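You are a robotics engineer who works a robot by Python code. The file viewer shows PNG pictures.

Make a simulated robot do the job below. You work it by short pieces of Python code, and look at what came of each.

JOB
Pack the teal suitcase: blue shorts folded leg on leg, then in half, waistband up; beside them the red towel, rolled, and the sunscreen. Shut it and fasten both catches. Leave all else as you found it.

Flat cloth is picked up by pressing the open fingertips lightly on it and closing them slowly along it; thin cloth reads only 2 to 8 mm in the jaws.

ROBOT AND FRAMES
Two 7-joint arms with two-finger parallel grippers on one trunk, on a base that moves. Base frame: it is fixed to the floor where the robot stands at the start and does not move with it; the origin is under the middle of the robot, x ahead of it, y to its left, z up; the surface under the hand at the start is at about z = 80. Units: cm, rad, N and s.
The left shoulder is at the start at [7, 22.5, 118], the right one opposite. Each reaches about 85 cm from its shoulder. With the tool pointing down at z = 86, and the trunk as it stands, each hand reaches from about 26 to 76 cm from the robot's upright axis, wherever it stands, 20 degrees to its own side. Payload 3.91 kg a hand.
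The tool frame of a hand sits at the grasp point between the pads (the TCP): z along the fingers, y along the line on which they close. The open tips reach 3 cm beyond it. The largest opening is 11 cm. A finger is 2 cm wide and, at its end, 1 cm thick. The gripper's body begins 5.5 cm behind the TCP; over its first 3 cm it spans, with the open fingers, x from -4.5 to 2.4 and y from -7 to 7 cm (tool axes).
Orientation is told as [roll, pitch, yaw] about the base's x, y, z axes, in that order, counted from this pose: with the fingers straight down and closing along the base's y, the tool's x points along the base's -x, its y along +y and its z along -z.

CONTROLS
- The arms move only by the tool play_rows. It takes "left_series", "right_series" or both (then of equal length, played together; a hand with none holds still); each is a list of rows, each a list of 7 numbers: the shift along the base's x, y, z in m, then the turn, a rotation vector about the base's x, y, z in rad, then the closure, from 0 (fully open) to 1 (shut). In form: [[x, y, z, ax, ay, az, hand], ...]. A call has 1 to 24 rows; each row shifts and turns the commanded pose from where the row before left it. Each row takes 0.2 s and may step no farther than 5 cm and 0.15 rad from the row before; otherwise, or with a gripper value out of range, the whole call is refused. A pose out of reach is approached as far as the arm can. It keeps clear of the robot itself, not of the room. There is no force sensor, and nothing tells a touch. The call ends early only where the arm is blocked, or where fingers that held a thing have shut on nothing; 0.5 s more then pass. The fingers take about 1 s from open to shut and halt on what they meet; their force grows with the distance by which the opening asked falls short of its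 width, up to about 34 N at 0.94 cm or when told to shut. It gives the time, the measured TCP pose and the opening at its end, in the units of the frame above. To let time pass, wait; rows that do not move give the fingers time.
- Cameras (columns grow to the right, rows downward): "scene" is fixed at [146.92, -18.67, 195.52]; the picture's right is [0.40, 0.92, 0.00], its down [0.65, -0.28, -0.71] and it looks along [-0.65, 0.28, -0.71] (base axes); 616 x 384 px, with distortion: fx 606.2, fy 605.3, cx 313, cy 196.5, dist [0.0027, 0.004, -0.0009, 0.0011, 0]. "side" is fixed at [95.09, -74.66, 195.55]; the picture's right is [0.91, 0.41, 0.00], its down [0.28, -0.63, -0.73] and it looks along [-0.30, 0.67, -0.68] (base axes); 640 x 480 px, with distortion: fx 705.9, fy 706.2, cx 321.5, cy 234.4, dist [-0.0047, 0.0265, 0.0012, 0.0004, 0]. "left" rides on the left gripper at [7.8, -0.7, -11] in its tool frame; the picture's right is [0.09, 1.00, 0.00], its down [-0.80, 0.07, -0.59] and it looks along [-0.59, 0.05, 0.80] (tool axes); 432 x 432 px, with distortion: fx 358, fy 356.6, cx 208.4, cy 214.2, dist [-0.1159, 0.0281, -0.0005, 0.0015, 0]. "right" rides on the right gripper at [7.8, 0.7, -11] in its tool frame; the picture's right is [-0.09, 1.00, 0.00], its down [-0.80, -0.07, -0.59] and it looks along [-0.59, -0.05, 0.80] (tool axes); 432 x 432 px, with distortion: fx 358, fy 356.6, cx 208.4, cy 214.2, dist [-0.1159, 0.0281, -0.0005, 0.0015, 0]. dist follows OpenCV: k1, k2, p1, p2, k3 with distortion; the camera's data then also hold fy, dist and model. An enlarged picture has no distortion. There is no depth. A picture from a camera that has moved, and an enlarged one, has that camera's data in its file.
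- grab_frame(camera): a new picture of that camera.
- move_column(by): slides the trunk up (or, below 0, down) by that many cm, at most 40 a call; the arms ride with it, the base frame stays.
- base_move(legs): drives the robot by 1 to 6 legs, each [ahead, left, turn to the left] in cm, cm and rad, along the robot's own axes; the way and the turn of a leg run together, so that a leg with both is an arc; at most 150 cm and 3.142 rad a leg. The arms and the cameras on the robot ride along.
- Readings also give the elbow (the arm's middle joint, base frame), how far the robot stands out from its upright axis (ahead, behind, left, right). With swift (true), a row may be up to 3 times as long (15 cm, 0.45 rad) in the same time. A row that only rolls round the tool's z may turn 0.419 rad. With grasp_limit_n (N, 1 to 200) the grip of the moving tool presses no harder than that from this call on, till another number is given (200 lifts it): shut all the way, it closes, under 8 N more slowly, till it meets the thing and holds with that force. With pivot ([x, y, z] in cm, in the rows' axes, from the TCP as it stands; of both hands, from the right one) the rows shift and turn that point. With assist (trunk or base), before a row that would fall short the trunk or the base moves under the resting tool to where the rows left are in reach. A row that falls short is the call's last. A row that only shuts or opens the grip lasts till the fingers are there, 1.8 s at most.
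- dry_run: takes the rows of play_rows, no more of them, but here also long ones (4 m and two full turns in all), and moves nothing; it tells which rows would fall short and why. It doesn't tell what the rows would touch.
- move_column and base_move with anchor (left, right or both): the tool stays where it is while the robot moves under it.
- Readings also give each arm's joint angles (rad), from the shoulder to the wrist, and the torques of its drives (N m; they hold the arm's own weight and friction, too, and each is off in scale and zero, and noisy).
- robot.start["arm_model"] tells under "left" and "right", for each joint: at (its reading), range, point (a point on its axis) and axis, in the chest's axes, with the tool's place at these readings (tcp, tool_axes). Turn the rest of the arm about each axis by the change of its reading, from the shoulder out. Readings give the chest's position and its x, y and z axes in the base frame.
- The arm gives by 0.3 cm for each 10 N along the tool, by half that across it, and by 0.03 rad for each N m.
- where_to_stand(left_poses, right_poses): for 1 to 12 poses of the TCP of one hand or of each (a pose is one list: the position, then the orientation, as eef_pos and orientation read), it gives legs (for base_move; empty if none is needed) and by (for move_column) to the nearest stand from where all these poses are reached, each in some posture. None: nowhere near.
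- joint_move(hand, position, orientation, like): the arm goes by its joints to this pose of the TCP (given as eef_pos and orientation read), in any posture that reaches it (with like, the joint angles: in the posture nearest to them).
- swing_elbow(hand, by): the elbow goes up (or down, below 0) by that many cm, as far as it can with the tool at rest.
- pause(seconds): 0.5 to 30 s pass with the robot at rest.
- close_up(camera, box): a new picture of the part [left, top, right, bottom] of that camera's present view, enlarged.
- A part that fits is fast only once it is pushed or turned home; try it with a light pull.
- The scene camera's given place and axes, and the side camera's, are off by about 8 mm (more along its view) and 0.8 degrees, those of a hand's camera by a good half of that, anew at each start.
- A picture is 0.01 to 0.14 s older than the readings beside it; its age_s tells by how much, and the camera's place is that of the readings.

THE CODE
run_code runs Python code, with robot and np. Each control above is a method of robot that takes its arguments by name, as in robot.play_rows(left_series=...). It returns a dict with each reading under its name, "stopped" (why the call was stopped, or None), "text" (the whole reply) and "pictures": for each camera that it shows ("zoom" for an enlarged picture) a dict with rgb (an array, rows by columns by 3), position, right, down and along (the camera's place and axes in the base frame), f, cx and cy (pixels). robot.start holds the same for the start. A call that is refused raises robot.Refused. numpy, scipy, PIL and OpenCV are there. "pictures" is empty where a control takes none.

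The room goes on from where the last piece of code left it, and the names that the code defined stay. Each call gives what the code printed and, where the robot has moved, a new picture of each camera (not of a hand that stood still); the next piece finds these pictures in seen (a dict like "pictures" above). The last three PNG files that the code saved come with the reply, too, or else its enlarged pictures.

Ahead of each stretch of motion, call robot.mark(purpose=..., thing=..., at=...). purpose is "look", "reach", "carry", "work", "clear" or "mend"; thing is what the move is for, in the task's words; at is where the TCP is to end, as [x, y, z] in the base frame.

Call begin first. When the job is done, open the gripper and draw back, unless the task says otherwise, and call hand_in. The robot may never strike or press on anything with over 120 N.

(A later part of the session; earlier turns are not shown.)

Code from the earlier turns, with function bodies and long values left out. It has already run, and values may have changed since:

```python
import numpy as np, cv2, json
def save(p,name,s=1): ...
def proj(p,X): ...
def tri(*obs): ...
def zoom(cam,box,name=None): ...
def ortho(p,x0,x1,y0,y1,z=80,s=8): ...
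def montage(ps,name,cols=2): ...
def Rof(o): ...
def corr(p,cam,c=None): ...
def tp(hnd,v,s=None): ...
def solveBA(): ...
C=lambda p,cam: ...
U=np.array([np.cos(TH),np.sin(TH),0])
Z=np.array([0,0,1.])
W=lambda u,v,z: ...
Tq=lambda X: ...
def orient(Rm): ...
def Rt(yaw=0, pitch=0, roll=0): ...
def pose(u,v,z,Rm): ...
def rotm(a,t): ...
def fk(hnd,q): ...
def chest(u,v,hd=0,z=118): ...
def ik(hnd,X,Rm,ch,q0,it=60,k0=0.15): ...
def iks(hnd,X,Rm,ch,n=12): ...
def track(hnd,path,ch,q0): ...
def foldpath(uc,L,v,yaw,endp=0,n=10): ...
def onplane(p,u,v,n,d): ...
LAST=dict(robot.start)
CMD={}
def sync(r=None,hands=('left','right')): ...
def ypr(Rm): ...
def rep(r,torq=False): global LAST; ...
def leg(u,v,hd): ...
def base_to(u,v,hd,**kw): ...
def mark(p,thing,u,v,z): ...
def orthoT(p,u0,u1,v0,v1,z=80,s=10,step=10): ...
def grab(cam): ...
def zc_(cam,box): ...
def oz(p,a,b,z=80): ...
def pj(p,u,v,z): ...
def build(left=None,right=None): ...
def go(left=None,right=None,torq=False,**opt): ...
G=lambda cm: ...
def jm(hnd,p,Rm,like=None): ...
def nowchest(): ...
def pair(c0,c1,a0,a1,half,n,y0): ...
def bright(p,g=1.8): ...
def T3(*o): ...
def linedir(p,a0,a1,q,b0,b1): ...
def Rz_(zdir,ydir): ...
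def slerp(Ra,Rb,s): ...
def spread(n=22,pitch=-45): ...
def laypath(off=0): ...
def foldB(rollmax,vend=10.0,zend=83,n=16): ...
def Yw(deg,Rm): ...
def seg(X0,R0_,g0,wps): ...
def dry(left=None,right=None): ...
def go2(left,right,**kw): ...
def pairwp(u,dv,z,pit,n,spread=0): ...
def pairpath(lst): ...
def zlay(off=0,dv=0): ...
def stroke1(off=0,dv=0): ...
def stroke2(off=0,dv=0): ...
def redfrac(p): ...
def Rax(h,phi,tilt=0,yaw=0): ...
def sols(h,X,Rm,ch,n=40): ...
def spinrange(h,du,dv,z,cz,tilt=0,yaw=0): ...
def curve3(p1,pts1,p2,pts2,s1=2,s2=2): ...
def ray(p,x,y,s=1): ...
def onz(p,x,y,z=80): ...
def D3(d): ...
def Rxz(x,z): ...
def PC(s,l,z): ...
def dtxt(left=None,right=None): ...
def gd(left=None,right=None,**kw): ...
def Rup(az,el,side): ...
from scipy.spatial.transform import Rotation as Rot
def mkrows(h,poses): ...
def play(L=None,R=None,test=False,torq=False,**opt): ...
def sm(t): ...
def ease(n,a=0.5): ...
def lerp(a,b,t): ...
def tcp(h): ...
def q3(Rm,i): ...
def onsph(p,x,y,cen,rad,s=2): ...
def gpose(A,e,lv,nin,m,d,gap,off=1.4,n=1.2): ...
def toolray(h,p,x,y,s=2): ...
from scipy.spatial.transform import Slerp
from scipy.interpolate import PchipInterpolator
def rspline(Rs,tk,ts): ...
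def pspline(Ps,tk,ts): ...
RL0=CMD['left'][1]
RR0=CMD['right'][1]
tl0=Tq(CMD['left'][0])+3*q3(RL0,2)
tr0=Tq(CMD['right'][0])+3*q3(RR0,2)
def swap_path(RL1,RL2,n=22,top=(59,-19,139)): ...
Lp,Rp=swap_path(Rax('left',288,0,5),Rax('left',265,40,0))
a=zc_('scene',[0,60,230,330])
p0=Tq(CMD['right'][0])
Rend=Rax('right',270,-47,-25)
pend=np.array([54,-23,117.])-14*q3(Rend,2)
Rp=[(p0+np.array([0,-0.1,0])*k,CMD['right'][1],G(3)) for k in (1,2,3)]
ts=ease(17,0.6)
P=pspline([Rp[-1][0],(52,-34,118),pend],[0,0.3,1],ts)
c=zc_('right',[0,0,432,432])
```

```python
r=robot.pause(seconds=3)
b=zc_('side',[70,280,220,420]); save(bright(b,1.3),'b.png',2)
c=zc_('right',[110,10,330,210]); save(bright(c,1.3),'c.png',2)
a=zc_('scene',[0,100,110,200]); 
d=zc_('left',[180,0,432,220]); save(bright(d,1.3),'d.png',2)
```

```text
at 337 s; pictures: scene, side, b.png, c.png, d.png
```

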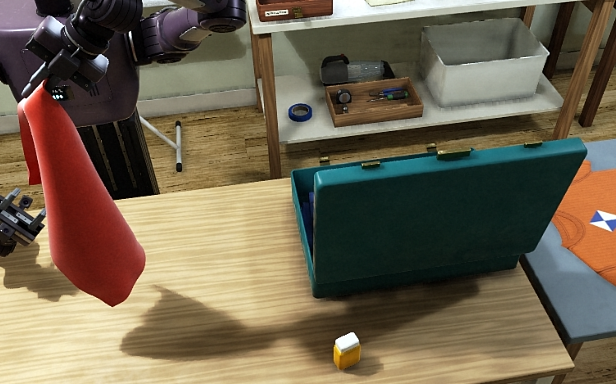

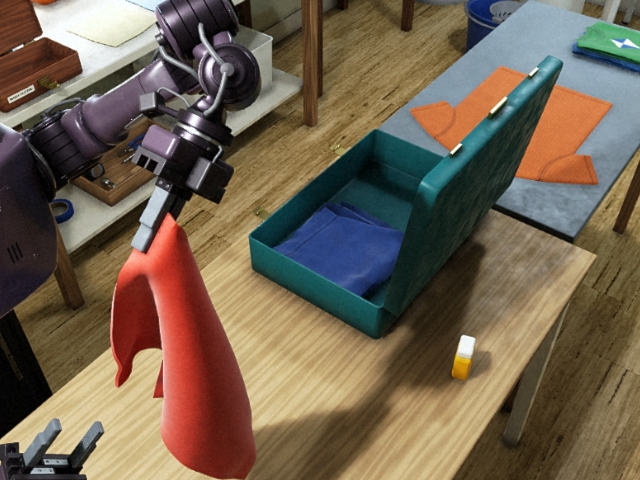

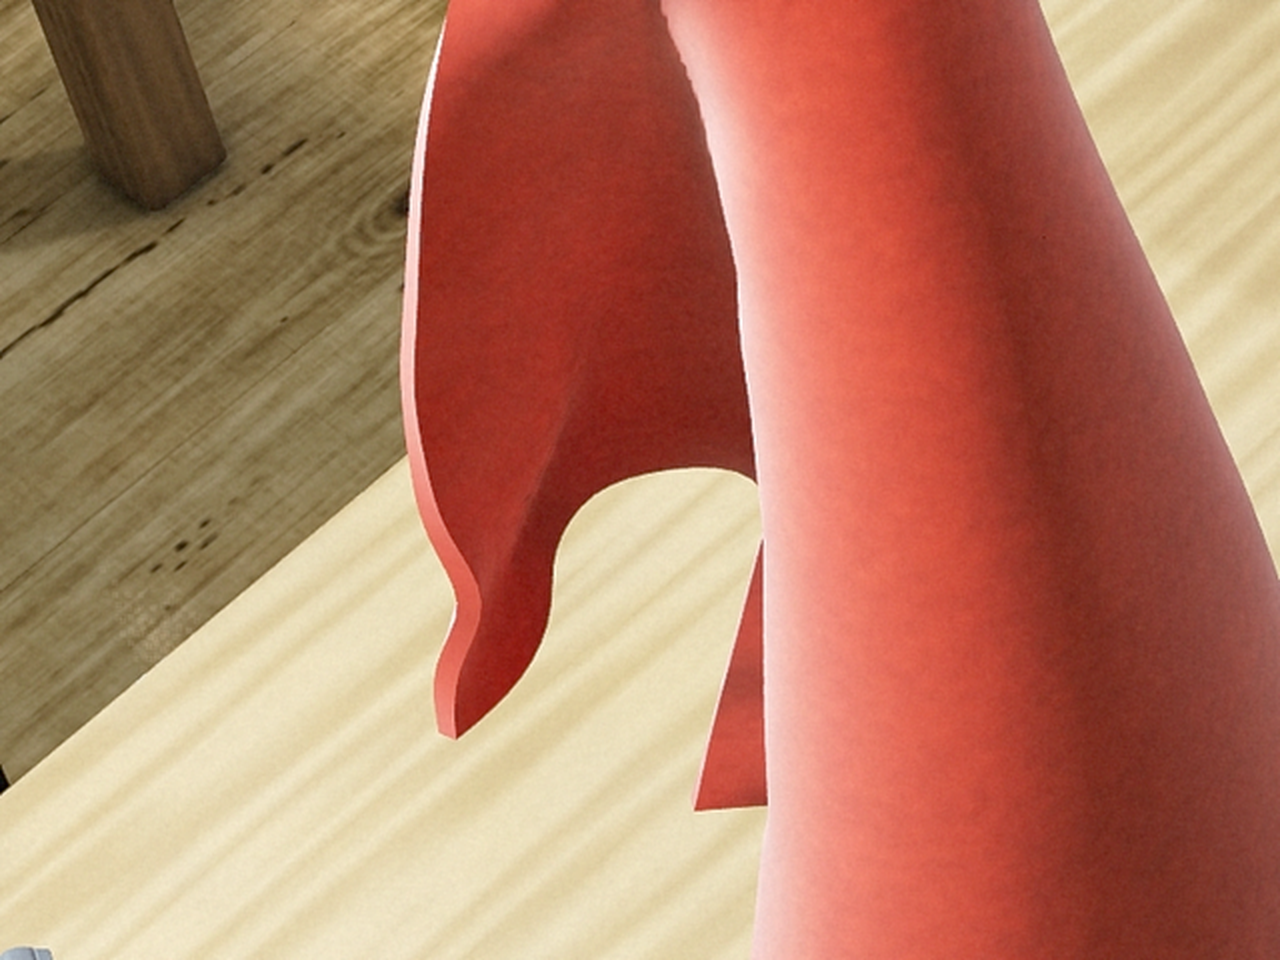

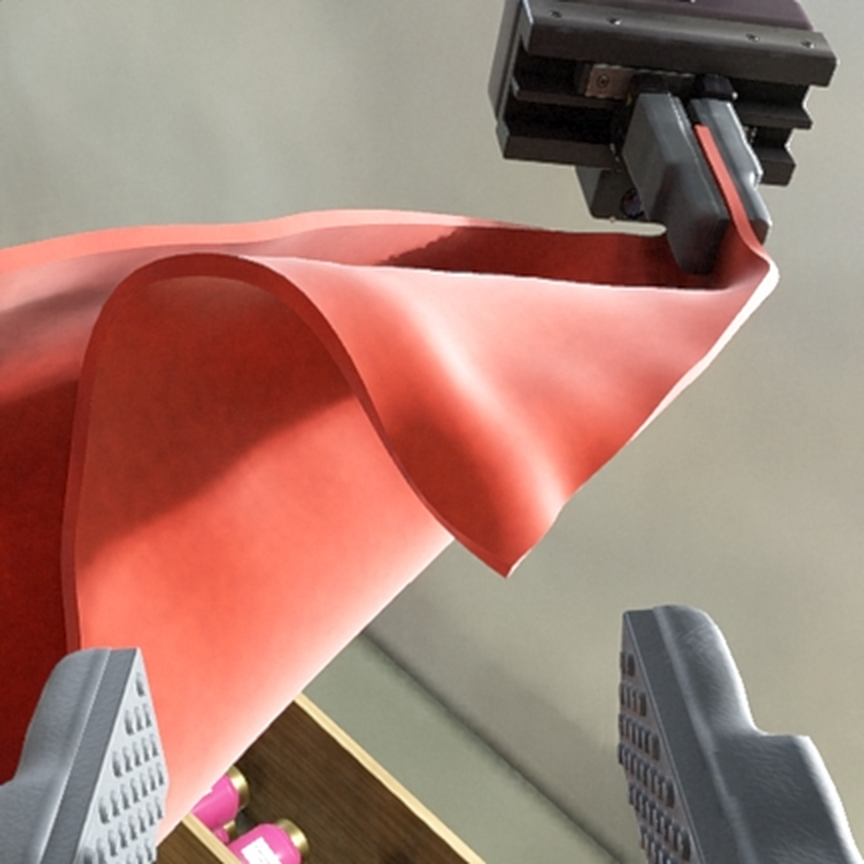

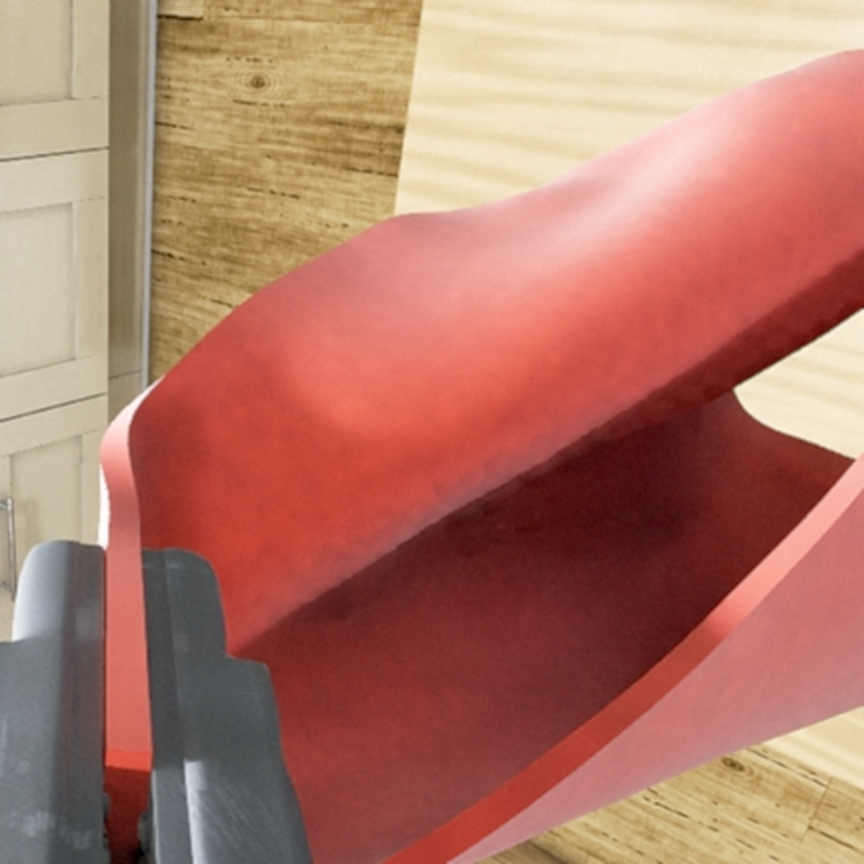

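```python
Cn,res=T3((b,447,737,2),(c,507,576,2)); print('C',Cn,res)
tipsL=tcp('left')+3*q3(CMD['left'][1],2); print(tipsL,np.linalg.norm(tipsL-Cn))
curve3(c,[(455,540),(415,492),(370,410),(330,340),(290,295),(210,265)],b,[(455,737),(500,700),(540,645),(551,590),(560,535),(595,492),(650,472),(700,467),(745,475),(760,490)])
print('short'); curve3(b,[(445,680),(468,605),(440,530),(410,420),(412,250),(430,80)],c,[(507,576),(550,525),(600,472),(660,405),(720,340),(772,285)])
```

```text
C [ 56.82 -26.05 118.64] [0.01, 0.01]
[ 59.   -18.93 139.07] 21.745527315202597
(455, 540) [ 56.8 -24.7 118.5] 0.0 [503. 695.]
(415, 492) [ 56.5 -23.5 118.4] 0.01 [540. 643.]
(370, 410) [ 55.2 -22.1 118.1] 0.0 [553. 576.]
(330, 340) [ 55.1 -20.1 118.8] 0.0 [616. 484.]
(290, 295) [ 53.8 -20.  117.5] 0.16 [594. 493.]
(210, 265) [ 52.6 -19.9 115.2] 0.0 [569. 524.]
short
(445, 680) [ 56.8 -25.7 120.1] 0.0 [538. 539.]
(468, 605) [ 57.3 -25.1 122.2] 0.02 [568. 506.]
(440, 530) [ 56.8 -24.9 123.8] 0.01 [611. 460.]
(410, 420) [ 56.3 -24.5 126.2] 0.02 [667. 397.]
(412, 250) [ 56.5 -23.5 130.2] 0.01 [722. 338.]
(430, 80) [ 57.  -22.5 134. ] 0.0 [763. 295.]
at 337 s; pictures: none, as the robot has not moved
```

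```python
def Rdown(camaz,tilt=90):
    # left tool pointing down (leaning toward -v by 90-tilt); camera azimuth in the table frame
    return rotm(U,np.radians(-(90-tilt)))@Rxz(D3([np.cos(np.radians(camaz)),np.sin(np.radians(camaz)),0]),-Z)
print(np.round(Rdown(180,40)-Rax('left',270,40),2))
ql=np.array(LAST['left_joint angles']); qr=np.array(LAST['right_joint angles'])
for cz in (134,139,144):
    ch=chest(8.9,-22.05,1,cz)
    for tz in (132,136):
      for u_ in (52,58):
        q,e_,a_,P=ik('left',W(u_,-20,tz+3),Rdown(120,85),ch,ql,150)
        o=sols('right',W(u_-1,-25,tz-20),Rup(80,55,-1),ch,10); o.sort(key=lambda t:t[0][6])
        print(cz,tz,u_,'L',np.round(q,2),round(e_,1),round(a_,2),'R',len(o),np.round(o[0][0],2) if o else None)
```

```text
[[ 0. -0. -0.]
 [-0.  0.  0.]
 [ 0.  0. -0.]]
134 132 52 L [ 2.59  0.21 -2.01  1.6  -1.25  1.01  1.88] 0.0 0.0 R 3 [ 0.41  0.44 -1.31  1.3   1.38  1.19 -2.97]
134 132 58 L [ 2.54  0.06 -2.17  1.35 -1.24  1.09  1.71] 0.0 0.0 R 5 [ 0.42  0.28 -1.05  1.09  1.23  1.35 -2.9 ]
134 136 52 L [ 2.7   0.14 -2.1   1.51 -1.27  1.16  1.8 ] 0.0 0.0 R 2 [ 0.03  0.18 -0.23  1.55 -1.06  1.14  1.68]
134 136 58 L [ 2.65 -0.03 -2.3   1.26 -1.2   1.27  1.66] 0.0 0.0 R 6 [ 0.56  0.41 -1.31  1.22  1.36  1.1  -2.89]
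139 132 52 L [ 2.46  0.26 -1.95  1.7  -1.23  0.85  1.96] 0.0 0.0 R 5 [ 0.23  0.24 -0.97  1.1   1.26  1.53 -2.92]
139 132 58 L [ 2.42  0.14 -2.08  1.45 -1.23  0.91  1.79] 0.0 0.0 R 4 [ 0.34  0.08 -0.77  0.85  1.13  1.68 -2.88]
139 136 52 L [ 2.56  0.22 -1.99  1.63 -1.25  0.97  1.9 ] 0.0 0.0 R 2 [ 0.4   0.39 -1.29  1.23  1.44  1.23 -2.9 ]
139 136 58 L [ 2.52  0.08 -2.15  1.37 -1.24  1.05  1.73] 0.0 0.0 R 4 [ 0.41  0.2  -1.    0.98  1.35  1.42 -2.76]
144 132 52 L [ 2.34  0.29 -1.93  1.77 -1.2   0.7   2.01] 0.0 0.0 R 4 [ 0.18  0.04 -0.66  0.85  1.1   1.87 -2.93]
144 132 58 L [ 2.3   0.19 -2.03  1.52 -1.21  0.76  1.84] 0.0 0.0 R 2 [ 0.39 -0.08 -0.52  0.54  0.95  1.98 -2.98]
144 136 52 L [ 2.44  0.27 -1.95  1.72 -1.22  0.82  1.97] 0.0 0.0 R 3 [ 0.21  0.12 -0.81  0.98  1.38  1.7  -2.72]
144 136 58 L [ 2.4   0.15 -2.06  1.46 -1.23  0.88  1.8 ] 0.0 0.0 R 3 [ 0.34  0.02 -0.67  0.77  1.14  1.78 -2.83]
at 337 s; pictures: none, as the robot has not moved
```

```python
def leftturn(tipe,camaz,tilt,n=16):
    ts=ease(n,1); out=[]
    for t in ts:
        R_=Rdown(175+(camaz-175)*t,40+(tilt-40)*t); out.append((lerp((59,-19,139),tipe,t)-3*q3(R_,2),R_,1))
    return out
print(np.degrees(Rot.from_matrix(Rdown(175,40)@CMD['left'][1].T).magnitude()))
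for tipe,ca,ti in [((55,-20,137),100,80),((55,-20,135),100,80),((55,-20,137),100,70),((52,-22,135),100,75)]:
    print(tipe,ca,ti); play(leftturn(tipe,ca,ti),None,test=True)
```

```text
7.666730134718623e-15
(55, -20, 137) 100 80
left 16 rows; max step 0.5 cm 0.138 rad
every row is in reach
(55, -20, 135) 100 80
left 16 rows; max step 0.5 cm 0.138 rad
every row is in reach
(55, -20, 137) 100 70
left 16 rows; max step 0.4 cm 0.131 rad
every row is in reach
(52, -22, 135) 100 75
left 16 rows; max step 0.8 cm 0.135 rad
every row is in reach
at 337 s; pictures: scene, side
```

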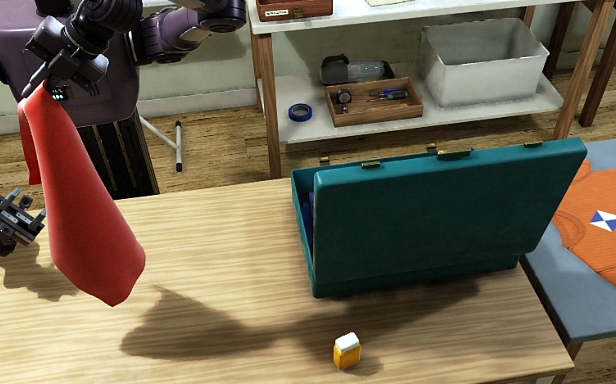

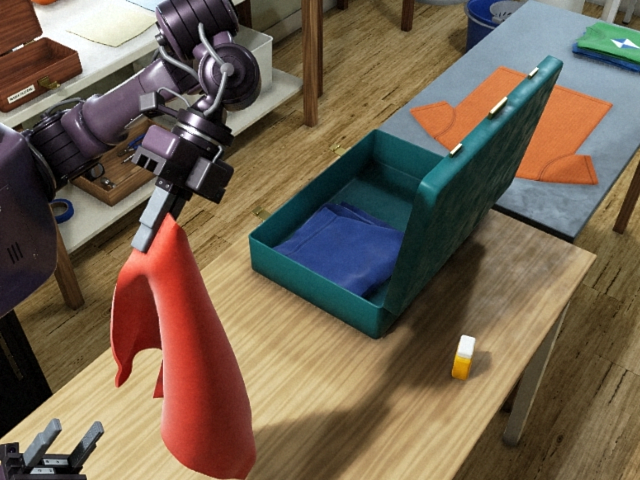

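```python
Lp=leftturn((57,-19,138),100,78,17)
p0=Tq(CMD['right'][0]); Rp=[(lerp(p0,(47,-29,105.5),t),Rax('right',270-8*t,-47-3*t,-25+17*t),G(5.5)) for t in ease(17,1)]
mark('work','red towel',*Lp[-1][0])
r=play(Lp,Rp)
r=robot.pause(seconds=4)
b=zc_('side',[50,260,220,420]); save(bright(b,1.3),'b.png',2)
c=zc_('right',[90,0,340,230]); save(bright(c,1.3),'c.png',2)
```

```text
left 17 rows; max step 0.2 cm 0.129 rad
right 17 rows; max step 0.4 cm 0.019 rad
L uvz [ 56.94 -18.36 140.91] ypr [-79.6  -0.1 -12.1] gap 0.31 err [-0.06  0.01 -0.02] q [ 2.88 -0.03 -2.56  1.15 -0.68  1.66  1.63] elb [ 25.  -1. 152.]
R uvz [ 46.73 -29.14 105.49] ypr [ 14.   -5.2 140.4] gap 5.52 err [-0.27 -0.14 -0.01] q [ 0.33  0.8  -1.26  1.76  0.99  1.14  2.8 ] elb [ 24. -65. 103.]
t 341.6 base [  8.91 -22.05] 1.0 chest z 123.69
at 346 s; pictures: scene, right, left, side, b.png, c.png
```

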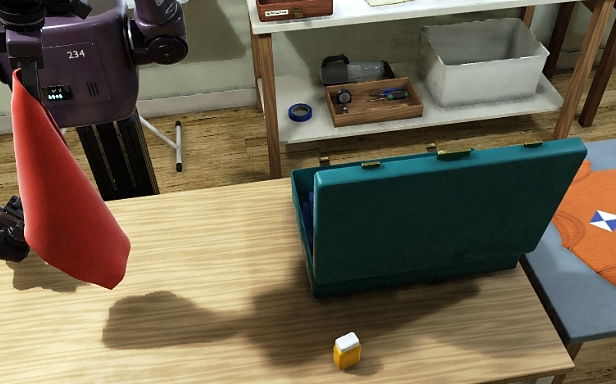

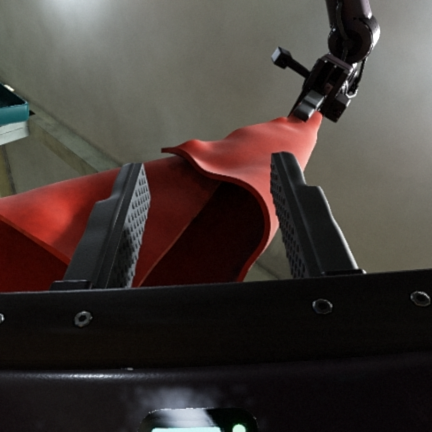

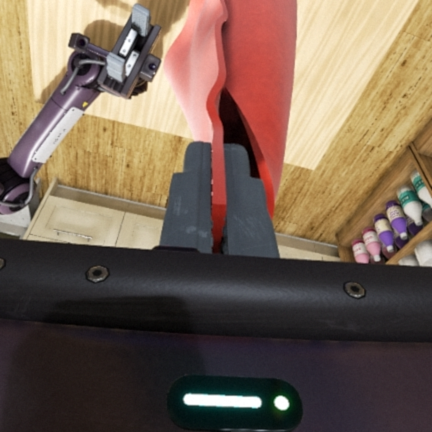

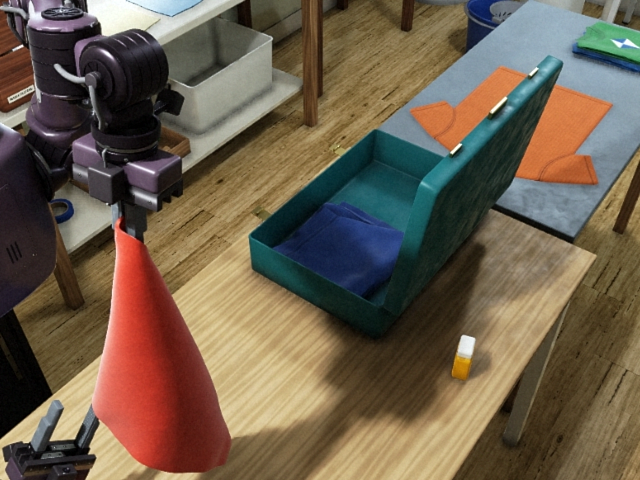

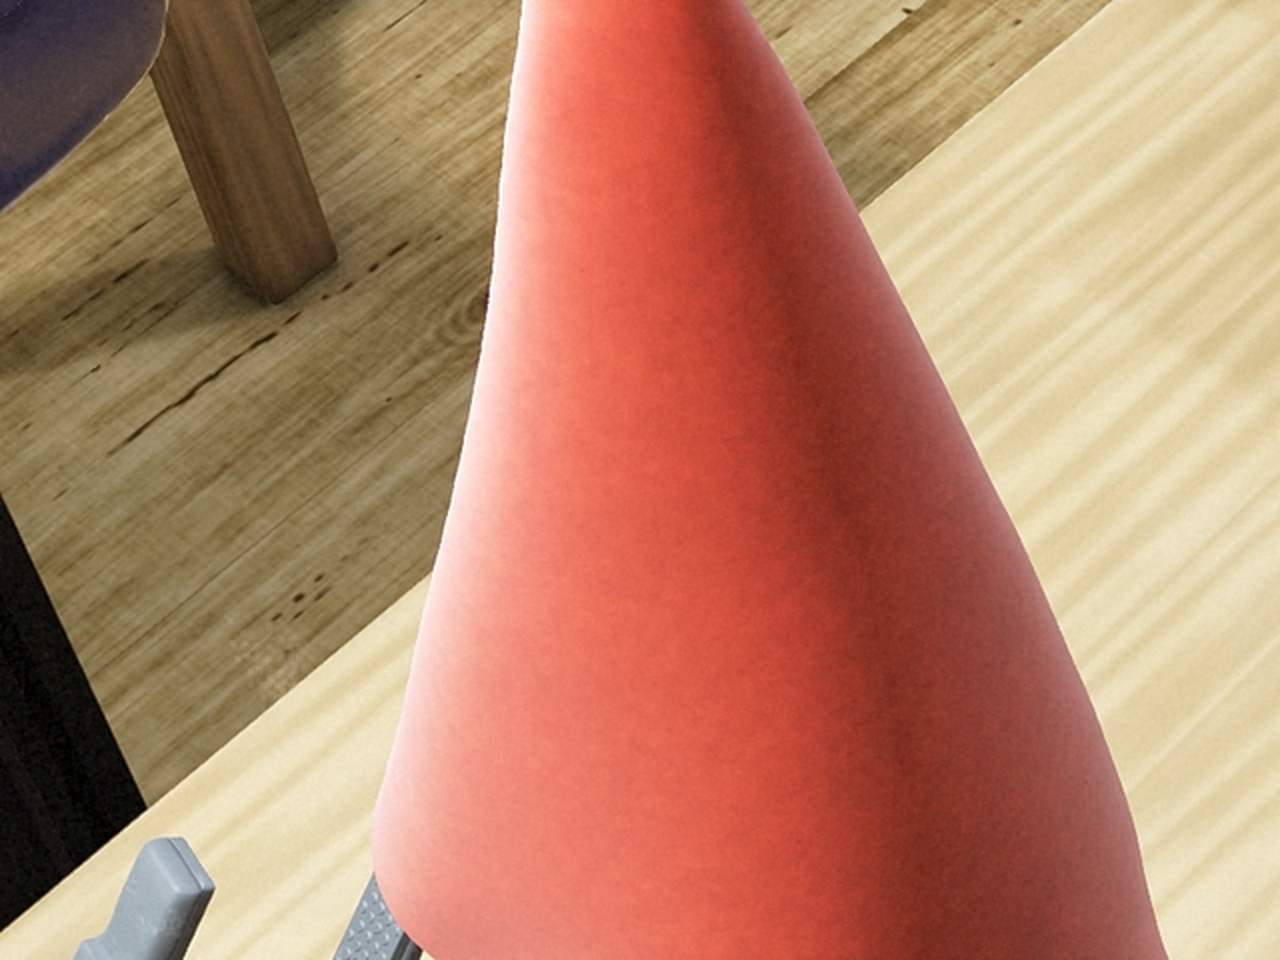

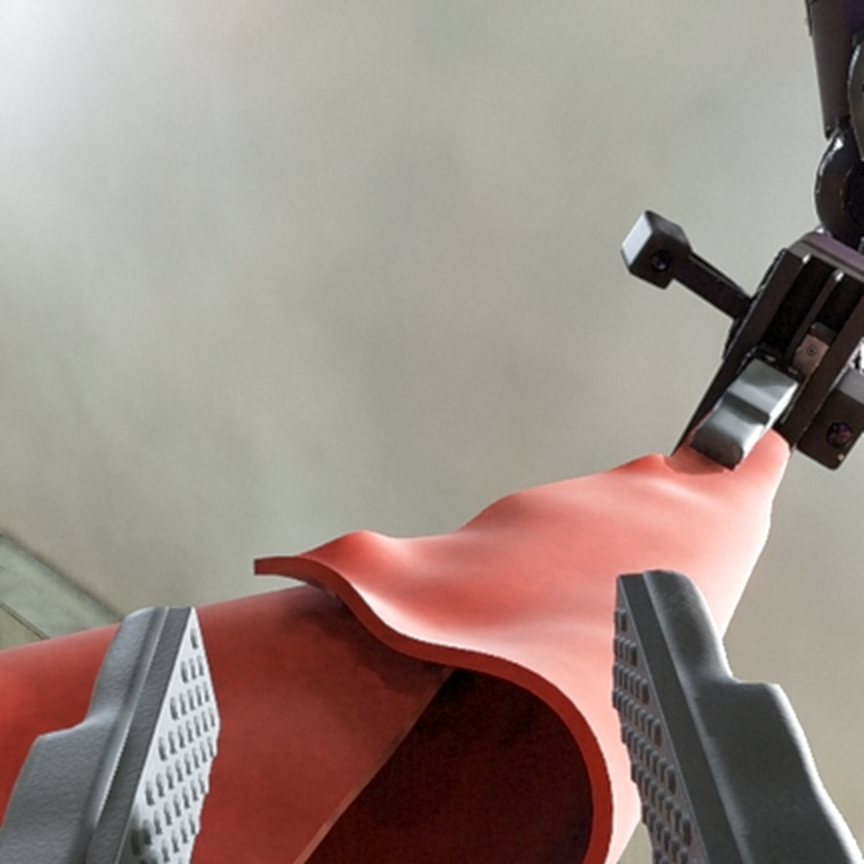

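```python
d=zc_('left',[130,0,310,160]); save(bright(d,1.3),'d.png',2)
tipsL=tcp('left')+3*q3(CMD['left'][1],2)
Cn=onsph(c,255,567,tipsL,21.9); print(tipsL,Cn,np.array(pj(d,*Cn))*2)
pts=[Cn]; l=0
for x,y in [(300,570),(345,600),(390,640),(470,662),(560,705)]:
    li=l+2
    for k in range(30):
        p=onsph(c,x,y,tipsL,np.hypot(21.9,li)); li=0.5*li+0.5*(l+np.linalg.norm(p-pts[-1]))
    l=li; pts.append(p); print(round(l,1),p)
```

```text
[ 56.94 -18.99 137.98] [ 54.8  -16.23 116.36] [ 387.24 -132.3 ]
1.9 [ 53.96 -17.9  116.22]
3.6 [ 53.83 -19.64 116.  ]
5.4 [ 53.93 -21.35 115.75]
8.0 [ 53.01 -23.78 115.51]
10.6 [ 52.47 -26.33 115.21]
at 347 s; pictures: d.png
```

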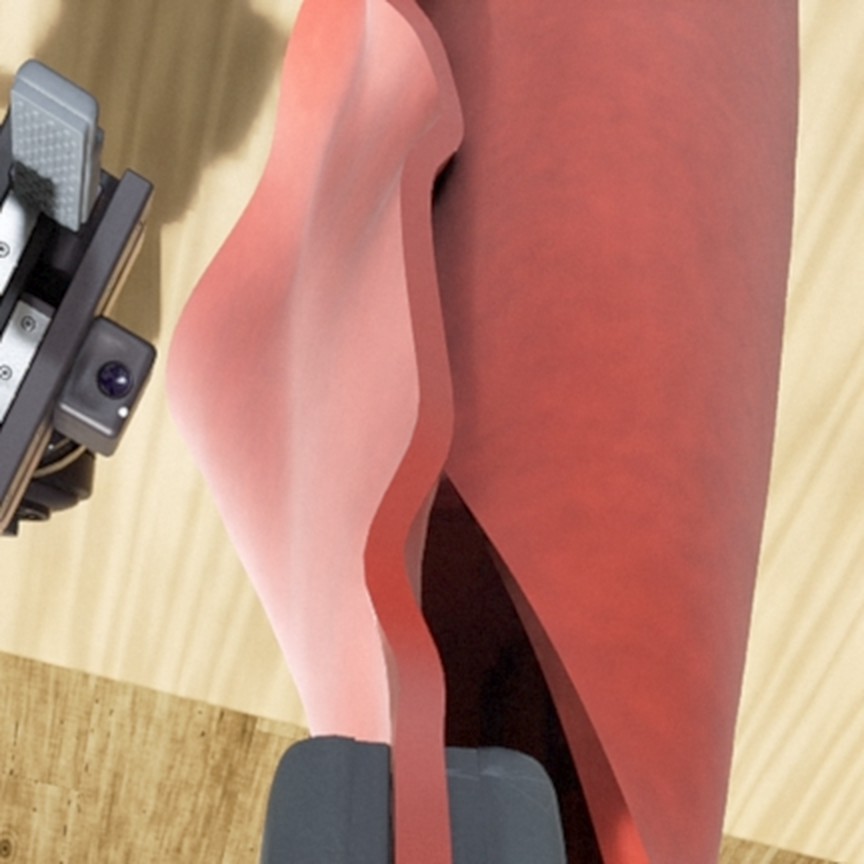

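```python
RLe=rotm(Z,np.radians(-38))@Rdown(180,64); RL0=CMD['left'][1]; RR0=CMD['right'][1]
n=12; ts=ease(n,1); Rre=Rax('right',268,-50,-28)
Lp=[(np.array([57,-19,138.])-3*q3(R_,2),R_,1) for R_ in rspline([RL0,RLe],[0,1],ts)]
p0=Tq(CMD['right'][0]); pe=np.array([52.5,-21,117])-13*q3(Rre,2); print(pe)
Rp=[(lerp(p0,pe,t),R_,G(5.5)) for t,R_ in zip(ts,rspline([RR0,Rre],[0,1],ts))]
r=play(Lp,Rp)
r=robot.pause(seconds=4)
b=zc_('side',[50,260,220,420]); save(bright(b,1.3),'b.png',2)
c=zc_('right',[90,0,340,230]); save(bright(c,1.3),'c.png',2)
```

```text
[ 48.58 -28.38 107.04]
left 12 rows; max step 0.1 cm 0.102 rad
right 12 rows; max step 0.3 cm 0.034 rad
left hand would fall short: row 10 (row 10: the arm would meet the robot's body; short by 0.1 cm and 0.07 rad; the last pose is in reach with the trunk moved by 5.0 cm; with assist the robot looks for a place from which the rows are in reach)
Traceback (most recent call last):
  File "code142", line 6, in <module>
    r=play(Lp,Rp)
  File "code123", line 13, in play
    if not test: raise RuntimeError('would fall short; nothing moved')
                 ^^^^^^^^^^^^^^^^^^^^^^^^^^^^^^^^^^^^^^^^^^^^^^^^^^^^^
RuntimeError: would fall short; nothing moved
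at 347 s; pictures: scene, side
```

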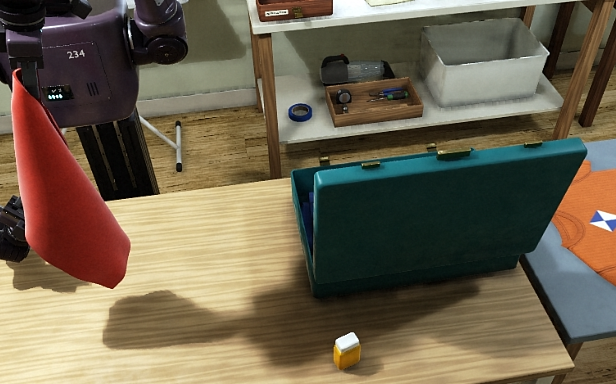

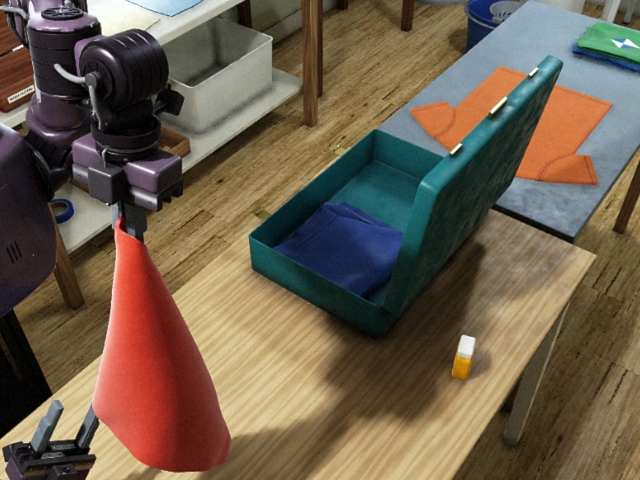

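```python
RLe=rotm(Z,np.radians(-32))@Rdown(180,64); te=np.array([55,-19,137.])
Lp=[(lerp((57,-19,138),te,t)-3*q3(R_,2),R_,1) for t,R_ in zip(ts,rspline([RL0,RLe],[0,1],ts))]
pe=np.array([51,-21.5,116])-13*q3(Rre,2); print(pe)
Rp=[(lerp(p0,pe,t),R_,G(5.5)) for t,R_ in zip(ts,rspline([RR0,Rre],[0,1],ts))]
r=play(Lp,Rp)
r=robot.pause(seconds=4)
b=zc_('side',[50,260,220,420]); save(bright(b,1.3),'b.png',2)
c=zc_('right',[90,0,340,230]); save(bright(c,1.3),'c.png',2)
```

```text
[ 47.08 -28.88 106.04]
left 12 rows; max step 0.2 cm 0.113 rad
right 12 rows; max step 0.1 cm 0.034 rad
L uvz [ 55.81 -17.85 139.77] ypr [-31.8  13.3 -21.6] gap 0.31 err [0.11 0.04 0.07] q [ 2.76  0.02 -2.53  1.09 -0.86  1.84  2.25] elb [ 28.   0. 151.]
R uvz [ 46.81 -29.01 106.02] ypr [ 24.3 -17.6 143.5] gap 5.52 err [-0.27 -0.13 -0.02] q [ 0.27  0.82 -1.3   1.88  1.04  0.94  2.57] elb [ 23. -65. 103.]
t 350.2 base [  8.91 -22.05] 1.0 chest z 123.61
at 354 s; pictures: scene, right, left, side, b.png, c.png
```

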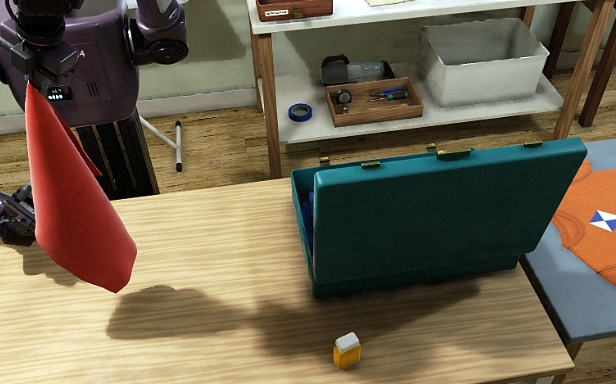

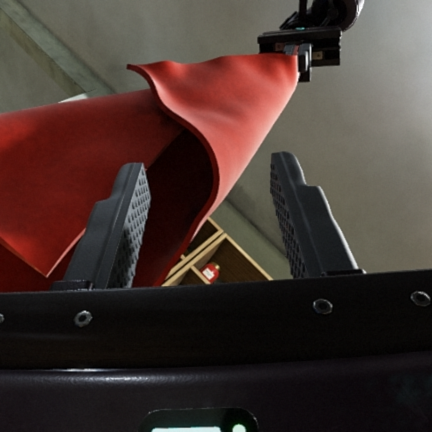

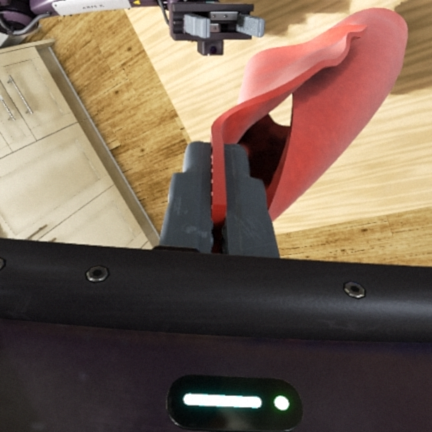

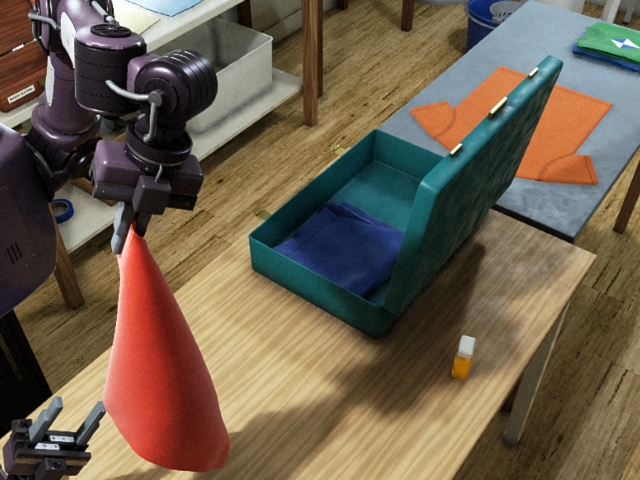

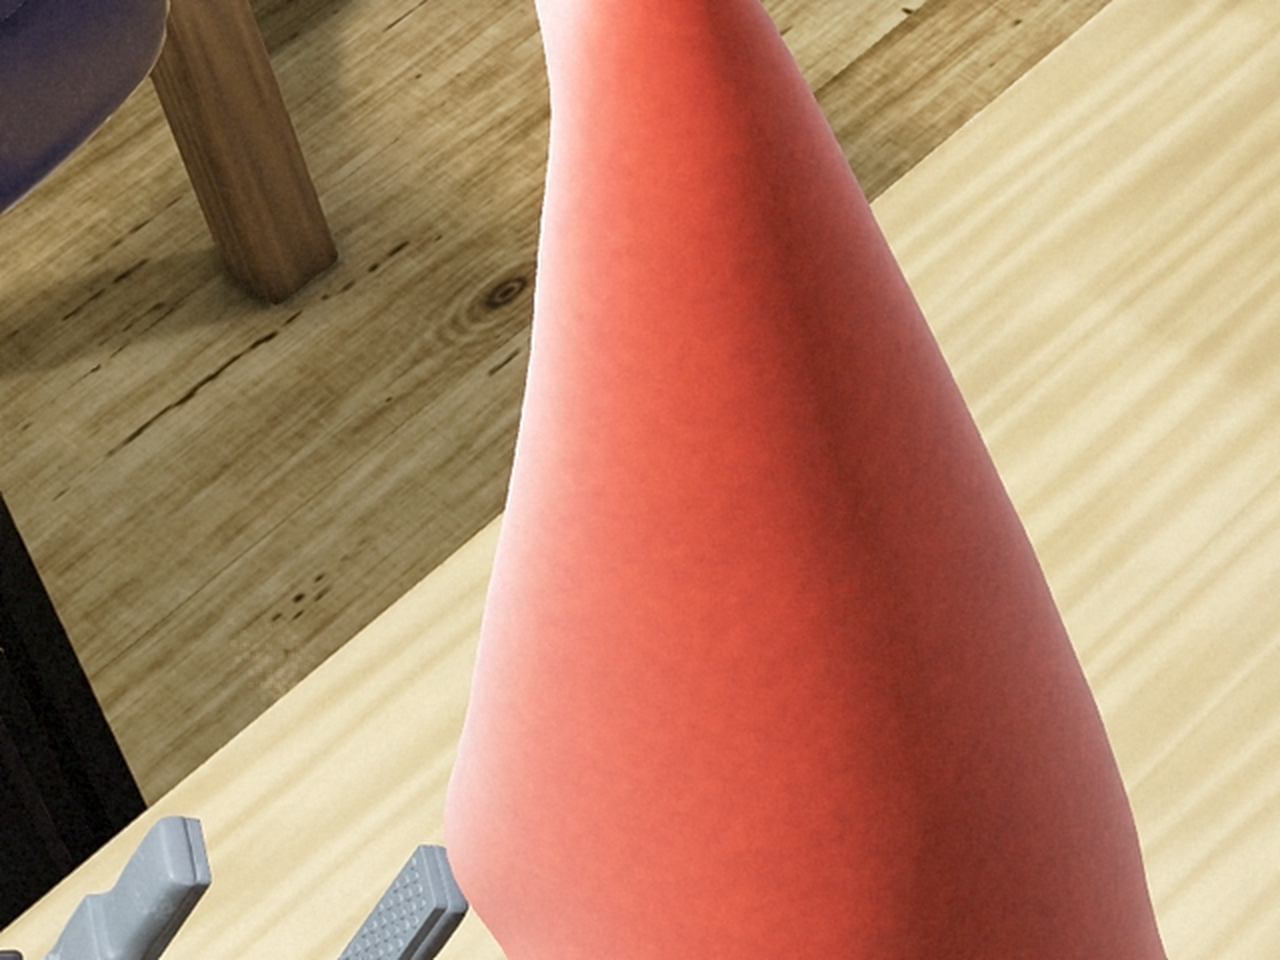

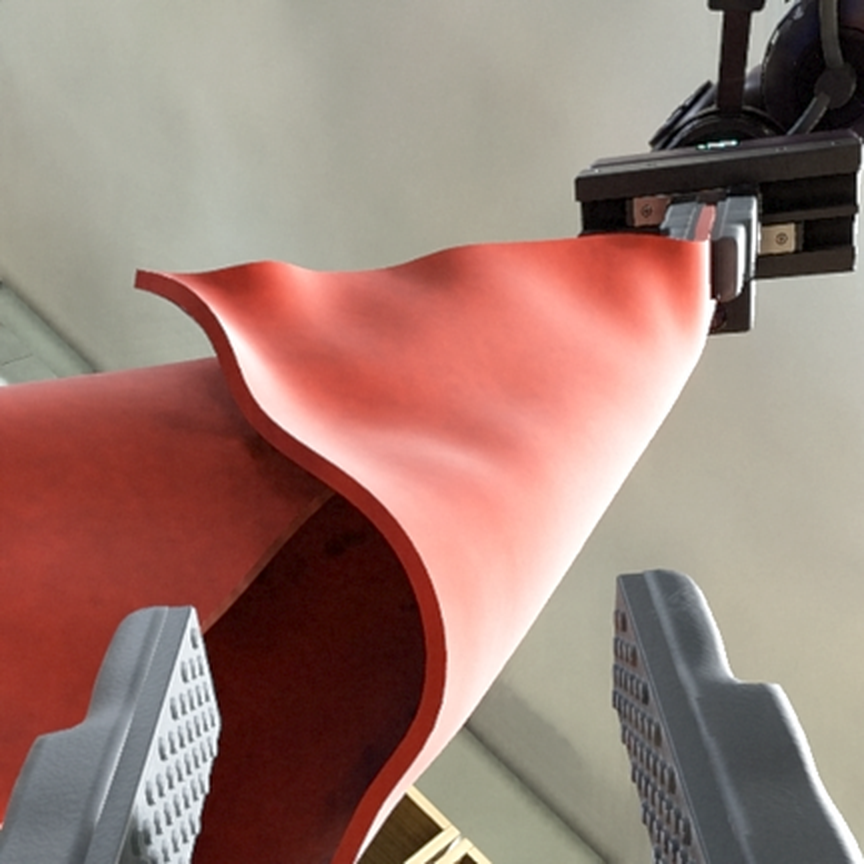

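```python
a=zc_('scene',[50,115,140,200]); save(bright(a,1.3),'a.png',2)
d=zc_('left',[200,0,432,170]); save(bright(d,1.3),'d.png',2)
```

```text
at 354 s; pictures: a.png, d.png
```

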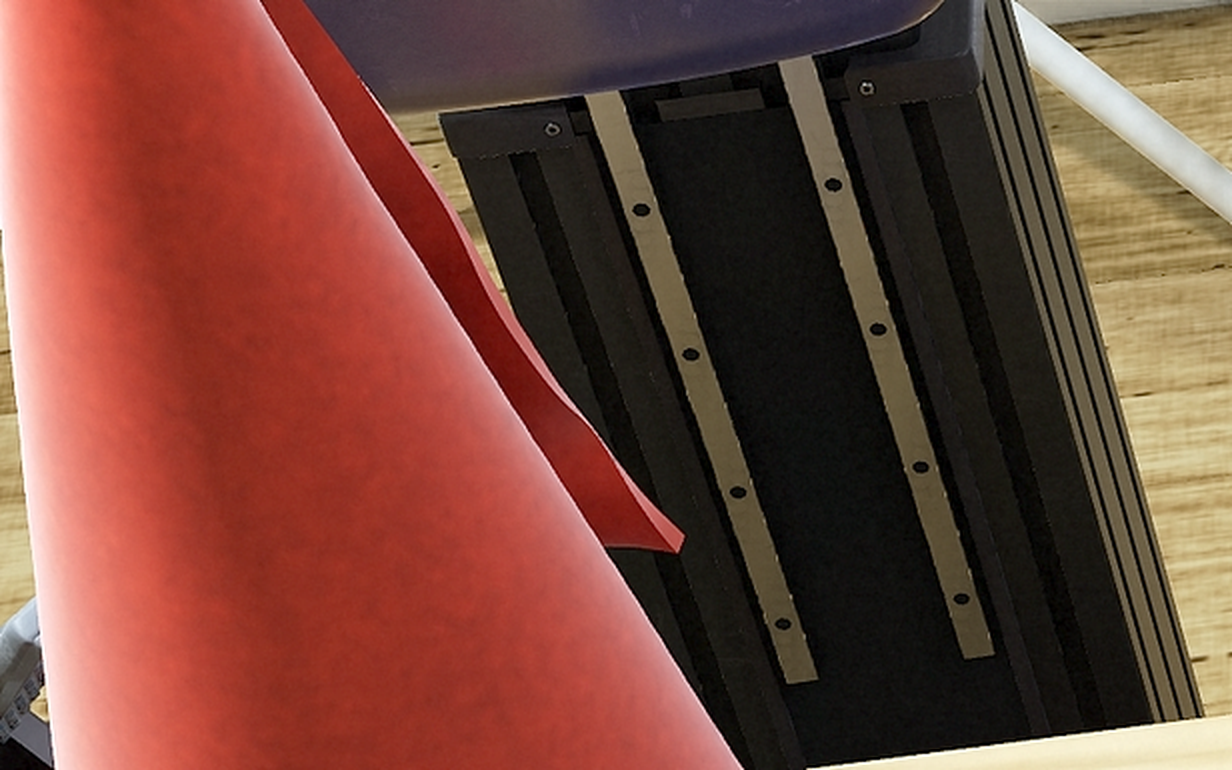

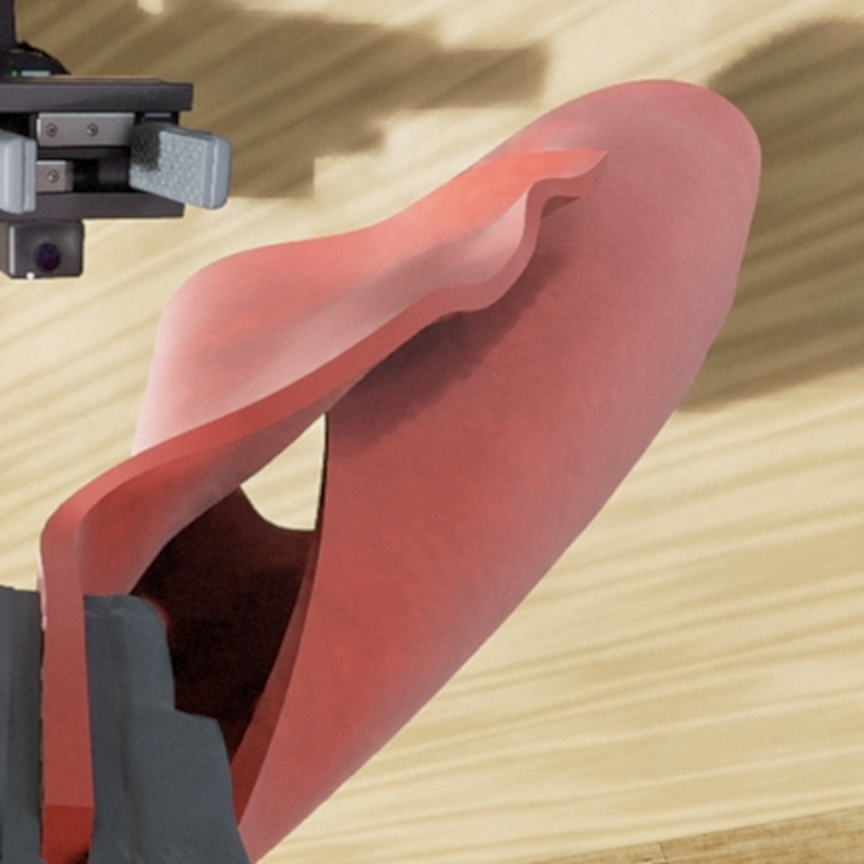

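```python
Cn,res=T3((a,681,547,2),(c,136,279,2),(d,604,160,2)); print('C',Cn,res)
tipsL=tcp('left')+3*q3(CMD['left'][1],2); print(tipsL,np.linalg.norm(tipsL-Cn))
print('long'); curve3(c,[(180,292),(215,335),(255,412),(335,482)],d,[(606,152),(520,154),(480,163),(430,195),(370,227),(300,240),(230,256),(180,290)])
print('short'); curve3(a,[(630,480),(575,410),(520,330),(455,215)],c,[(136,272),(200,272),(265,262),(320,272),(380,270),(470,246),(580,237),(690,238)])
print('other layer edge'); curve3(c,[(330,495),(280,545)],d,[(327,415),(320,520),(300,620),(240,780)])
```

```text
C [ 53.69 -13.51 116.14] [0.11, 0.05, 0.08]
[ 55.11 -18.96 137.07] 21.676976421523147
long
(180, 292) [ 52.8 -15.2 115.9] 0.0 [519. 154.]
(215, 335) [ 52.7 -16.8 115.5] 0.0 [452. 181.]
(255, 412) [ 52.8 -19.  114.7] 0.01 [374. 225.]
(335, 482) [ 52.1 -21.9 114.1] 0.02 [268. 247.]
short
(630, 480) [ 53.6 -14.  118.1] 0.01 [208. 271.]
(575, 410) [ 53.6 -14.6 120.1] 0.02 [283. 265.]
(520, 330) [ 54.3 -14.9 123. ] 0.01 [357. 271.]
(455, 215) [ 54.2 -15.3 126. ] 0.03 [441. 254.]
other layer edge
(330, 495) [ 56.  -19.7 117.7] 1.14 [327. 415.]
(280, 545) [ 56.2 -20.2 115.5] 1.37 [327. 415.]
at 354 s; pictures: none, as the robot has not moved
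```

```python
def rz(a): a=np.radians(a); return np.array([[np.cos(a),-np.sin(a),0],[np.sin(a),np.cos(a),0],[0,0,1]])
e=np.array([54.2,-15.6,126])-Cn; e/=np.linalg.norm(e); lv=np.array([52.75,-18,115.1])-Cn; lv-=(lv@e)*e; lv/=np.linalg.norm(lv); nin=np.cross(e,lv); print(e,lv,nin)
te=np.array([57,-24,137.]); ang=50
C1=te+rz(ang)@(Cn-tipsL); e1,l1,n1=rz(ang)@e,rz(ang)@lv,rz(ang)@nin
p1,Rg=gpose(C1,e1,l1,n1,23,-6,5.5,n=-0.5); print(C1,p1)
n=14; ts=ease(n,1); RL0=CMD['left'][1]; RR0=CMD['right'][1]; p0=Tq(CMD['right'][0]); t0=Tq(CMD['left'][0])+3*q3(RL0,2)
Lp=[]
for t in ts:
    R_=rotm(Z,np.radians(ang*t))@RL0; Lp.append((lerp(t0,te,t)-3*q3(R_,2),R_,1))
Rp=[(lerp(p0,p1,t),R_,G(5.5)) for t,R_ in zip(ts,rspline([RR0,Rg],[0,1],ts))]
p2,_=gpose(C1,e1,l1,n1,23,4.3,5.5)
play(Lp+[Lp[-1]],Rp+[(p2,Rg,0.5)],test=True)
```

```text
[ 0.05 -0.21  0.98] [-0.2  -0.96 -0.19] [ 0.98 -0.18 -0.09]
[ 51.91 -21.58 116.07] [ 48.05 -24.58 108.66]
left 15 rows; max step 0.5 cm 0.093 rad
right 15 rows; max step 10.4 cm 0.053 rad
left hand would fall short: row 4, 5, 6, 7, 8, 9, 10, 11, 12, 13, 14, 15 (row 4: the arm would meet the robot's body; short by 0.6 cm and 0.122 rad; another posture of the arm reaches the last pose; with assist the robot looks for a place from which the rows are in reach)
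at 354 s; pictures: scene, side
```

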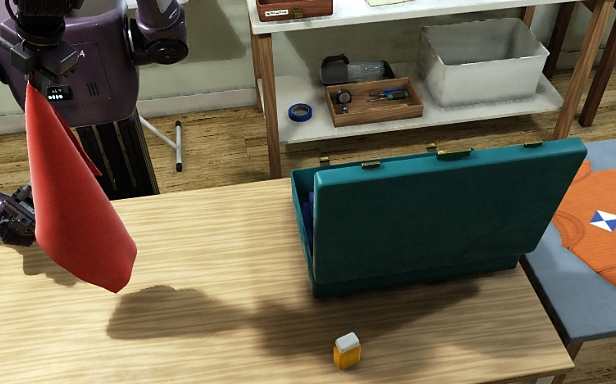

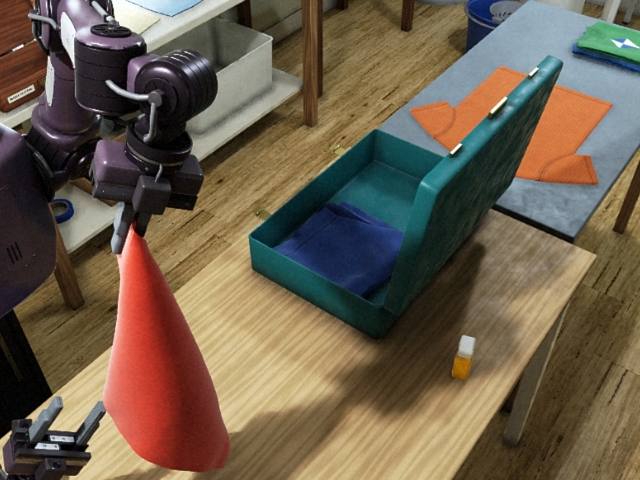

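```python
for te,ang in [((57,-18,136),50),((57,-16,136),50),((56,-16,134),50)]:
    te=np.array(te,float)
    C1=te+rz(ang)@(Cn-tipsL); e1,l1,n1=rz(ang)@e,rz(ang)@lv,rz(ang)@nin
    p1,Rg=gpose(C1,e1,l1,n1,23,-6,5.5,n=-0.5); print(C1,p1)
    Lp=[]
    for t in ts:
        R_=rotm(Z,np.radians(ang*t))@RL0; Lp.append((lerp(t0,te,t)-3*q3(R_,2),R_,1))
    Rp=[(lerp(p0,p1,t),R_,G(5.5)) for t,R_ in zip(ts,rspline([RR0,Rg],[0,1],ts))]
    p2,_=gpose(C1,e1,l1,n1,23,4.3,5.5)
    play(Lp+[Lp[-1]],Rp+[(p2,Rg,0.5)],test=True)
```

```text
[ 51.91 -15.58 115.07] [ 48.05 -18.58 107.66]
left 15 rows; max step 0.2 cm 0.093 rad
right 15 rows; max step 10.4 cm 0.053 rad
every row is in reach
[ 51.91 -13.58 115.07] [ 48.05 -16.58 107.66]
left 15 rows; max step 0.4 cm 0.093 rad
right 15 rows; max step 10.4 cm 0.053 rad
every row is in reach
[ 50.91 -13.58 113.07] [ 47.05 -16.58 105.66]
left 15 rows; max step 0.5 cm 0.093 rad
right 15 rows; max step 10.4 cm 0.053 rad
every row is in reach
at 354 s; pictures: scene, side
```

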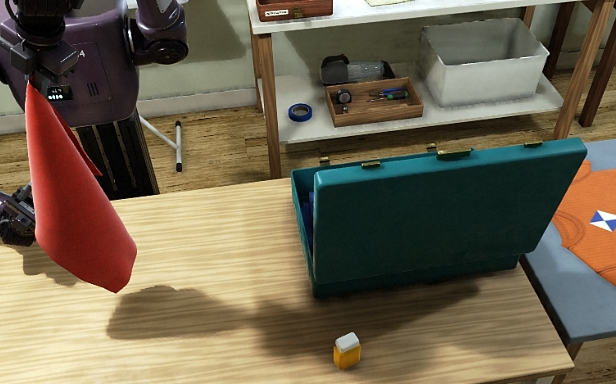

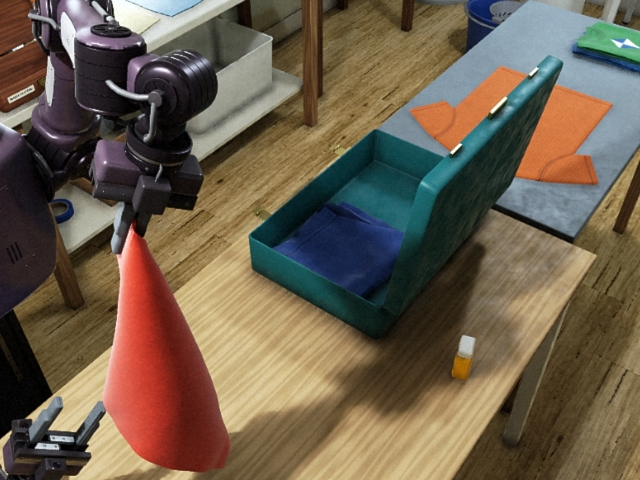

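```python
te=np.array([57,-17.8,136.3]); C1=te+rz(ang)@(Cn-tipsL); e1,l1,n1=rz(ang)@e,rz(ang)@lv,rz(ang)@nin
p1,Rg=gpose(C1,e1,l1,n1,23,-5.5,5.5,n=-0.5); Lp=[]
for t in ts:
    R_=rotm(Z,np.radians(ang*t))@RL0; Lp.append((lerp(t0,te,t)-3*q3(R_,2),R_,1))
Rp=[(lerp(p0,p1,t**1.5),R_,G(5.5)) for t,R_ in zip(ts,rspline([RR0,Rg],[0,1],ts))]
mark('reach','red towel',*p1)
r=play(Lp,Rp)
r=robot.pause(seconds=4)
c=zc_('right',[90,20,340,270]); save(bright(c,1.3),'c.png',2)
d=zc_('left',[200,0,432,170]); save(bright(d,1.3),'d.png',2)
```

```text
left 14 rows; max step 0.2 cm 0.093 rad
right 14 rows; max step 1.3 cm 0.053 rad
L uvz [ 56.66 -16.52 139.02] ypr [ 14.   -7.3 -24.1] gap 0.31 err [0.06 0.03 0.02] q [ 2.68  0.33 -2.01  1.28 -1.36  1.15  2.91] elb [ 29.   8. 149.]
R uvz [ 47.88 -18.54 108.38] ypr [ 46.1 -28.7 169.5] gap 5.52 err [-0.27 -0.12 -0.07] q [ 0.16  0.21 -1.25  1.66  1.17  0.88  2.25] elb [ 22. -49.  94.]
t 358.1 base [  8.91 -22.05] 1.0 chest z 123.66
at 362 s; pictures: scene, right, left, side, c.png, d.png
```

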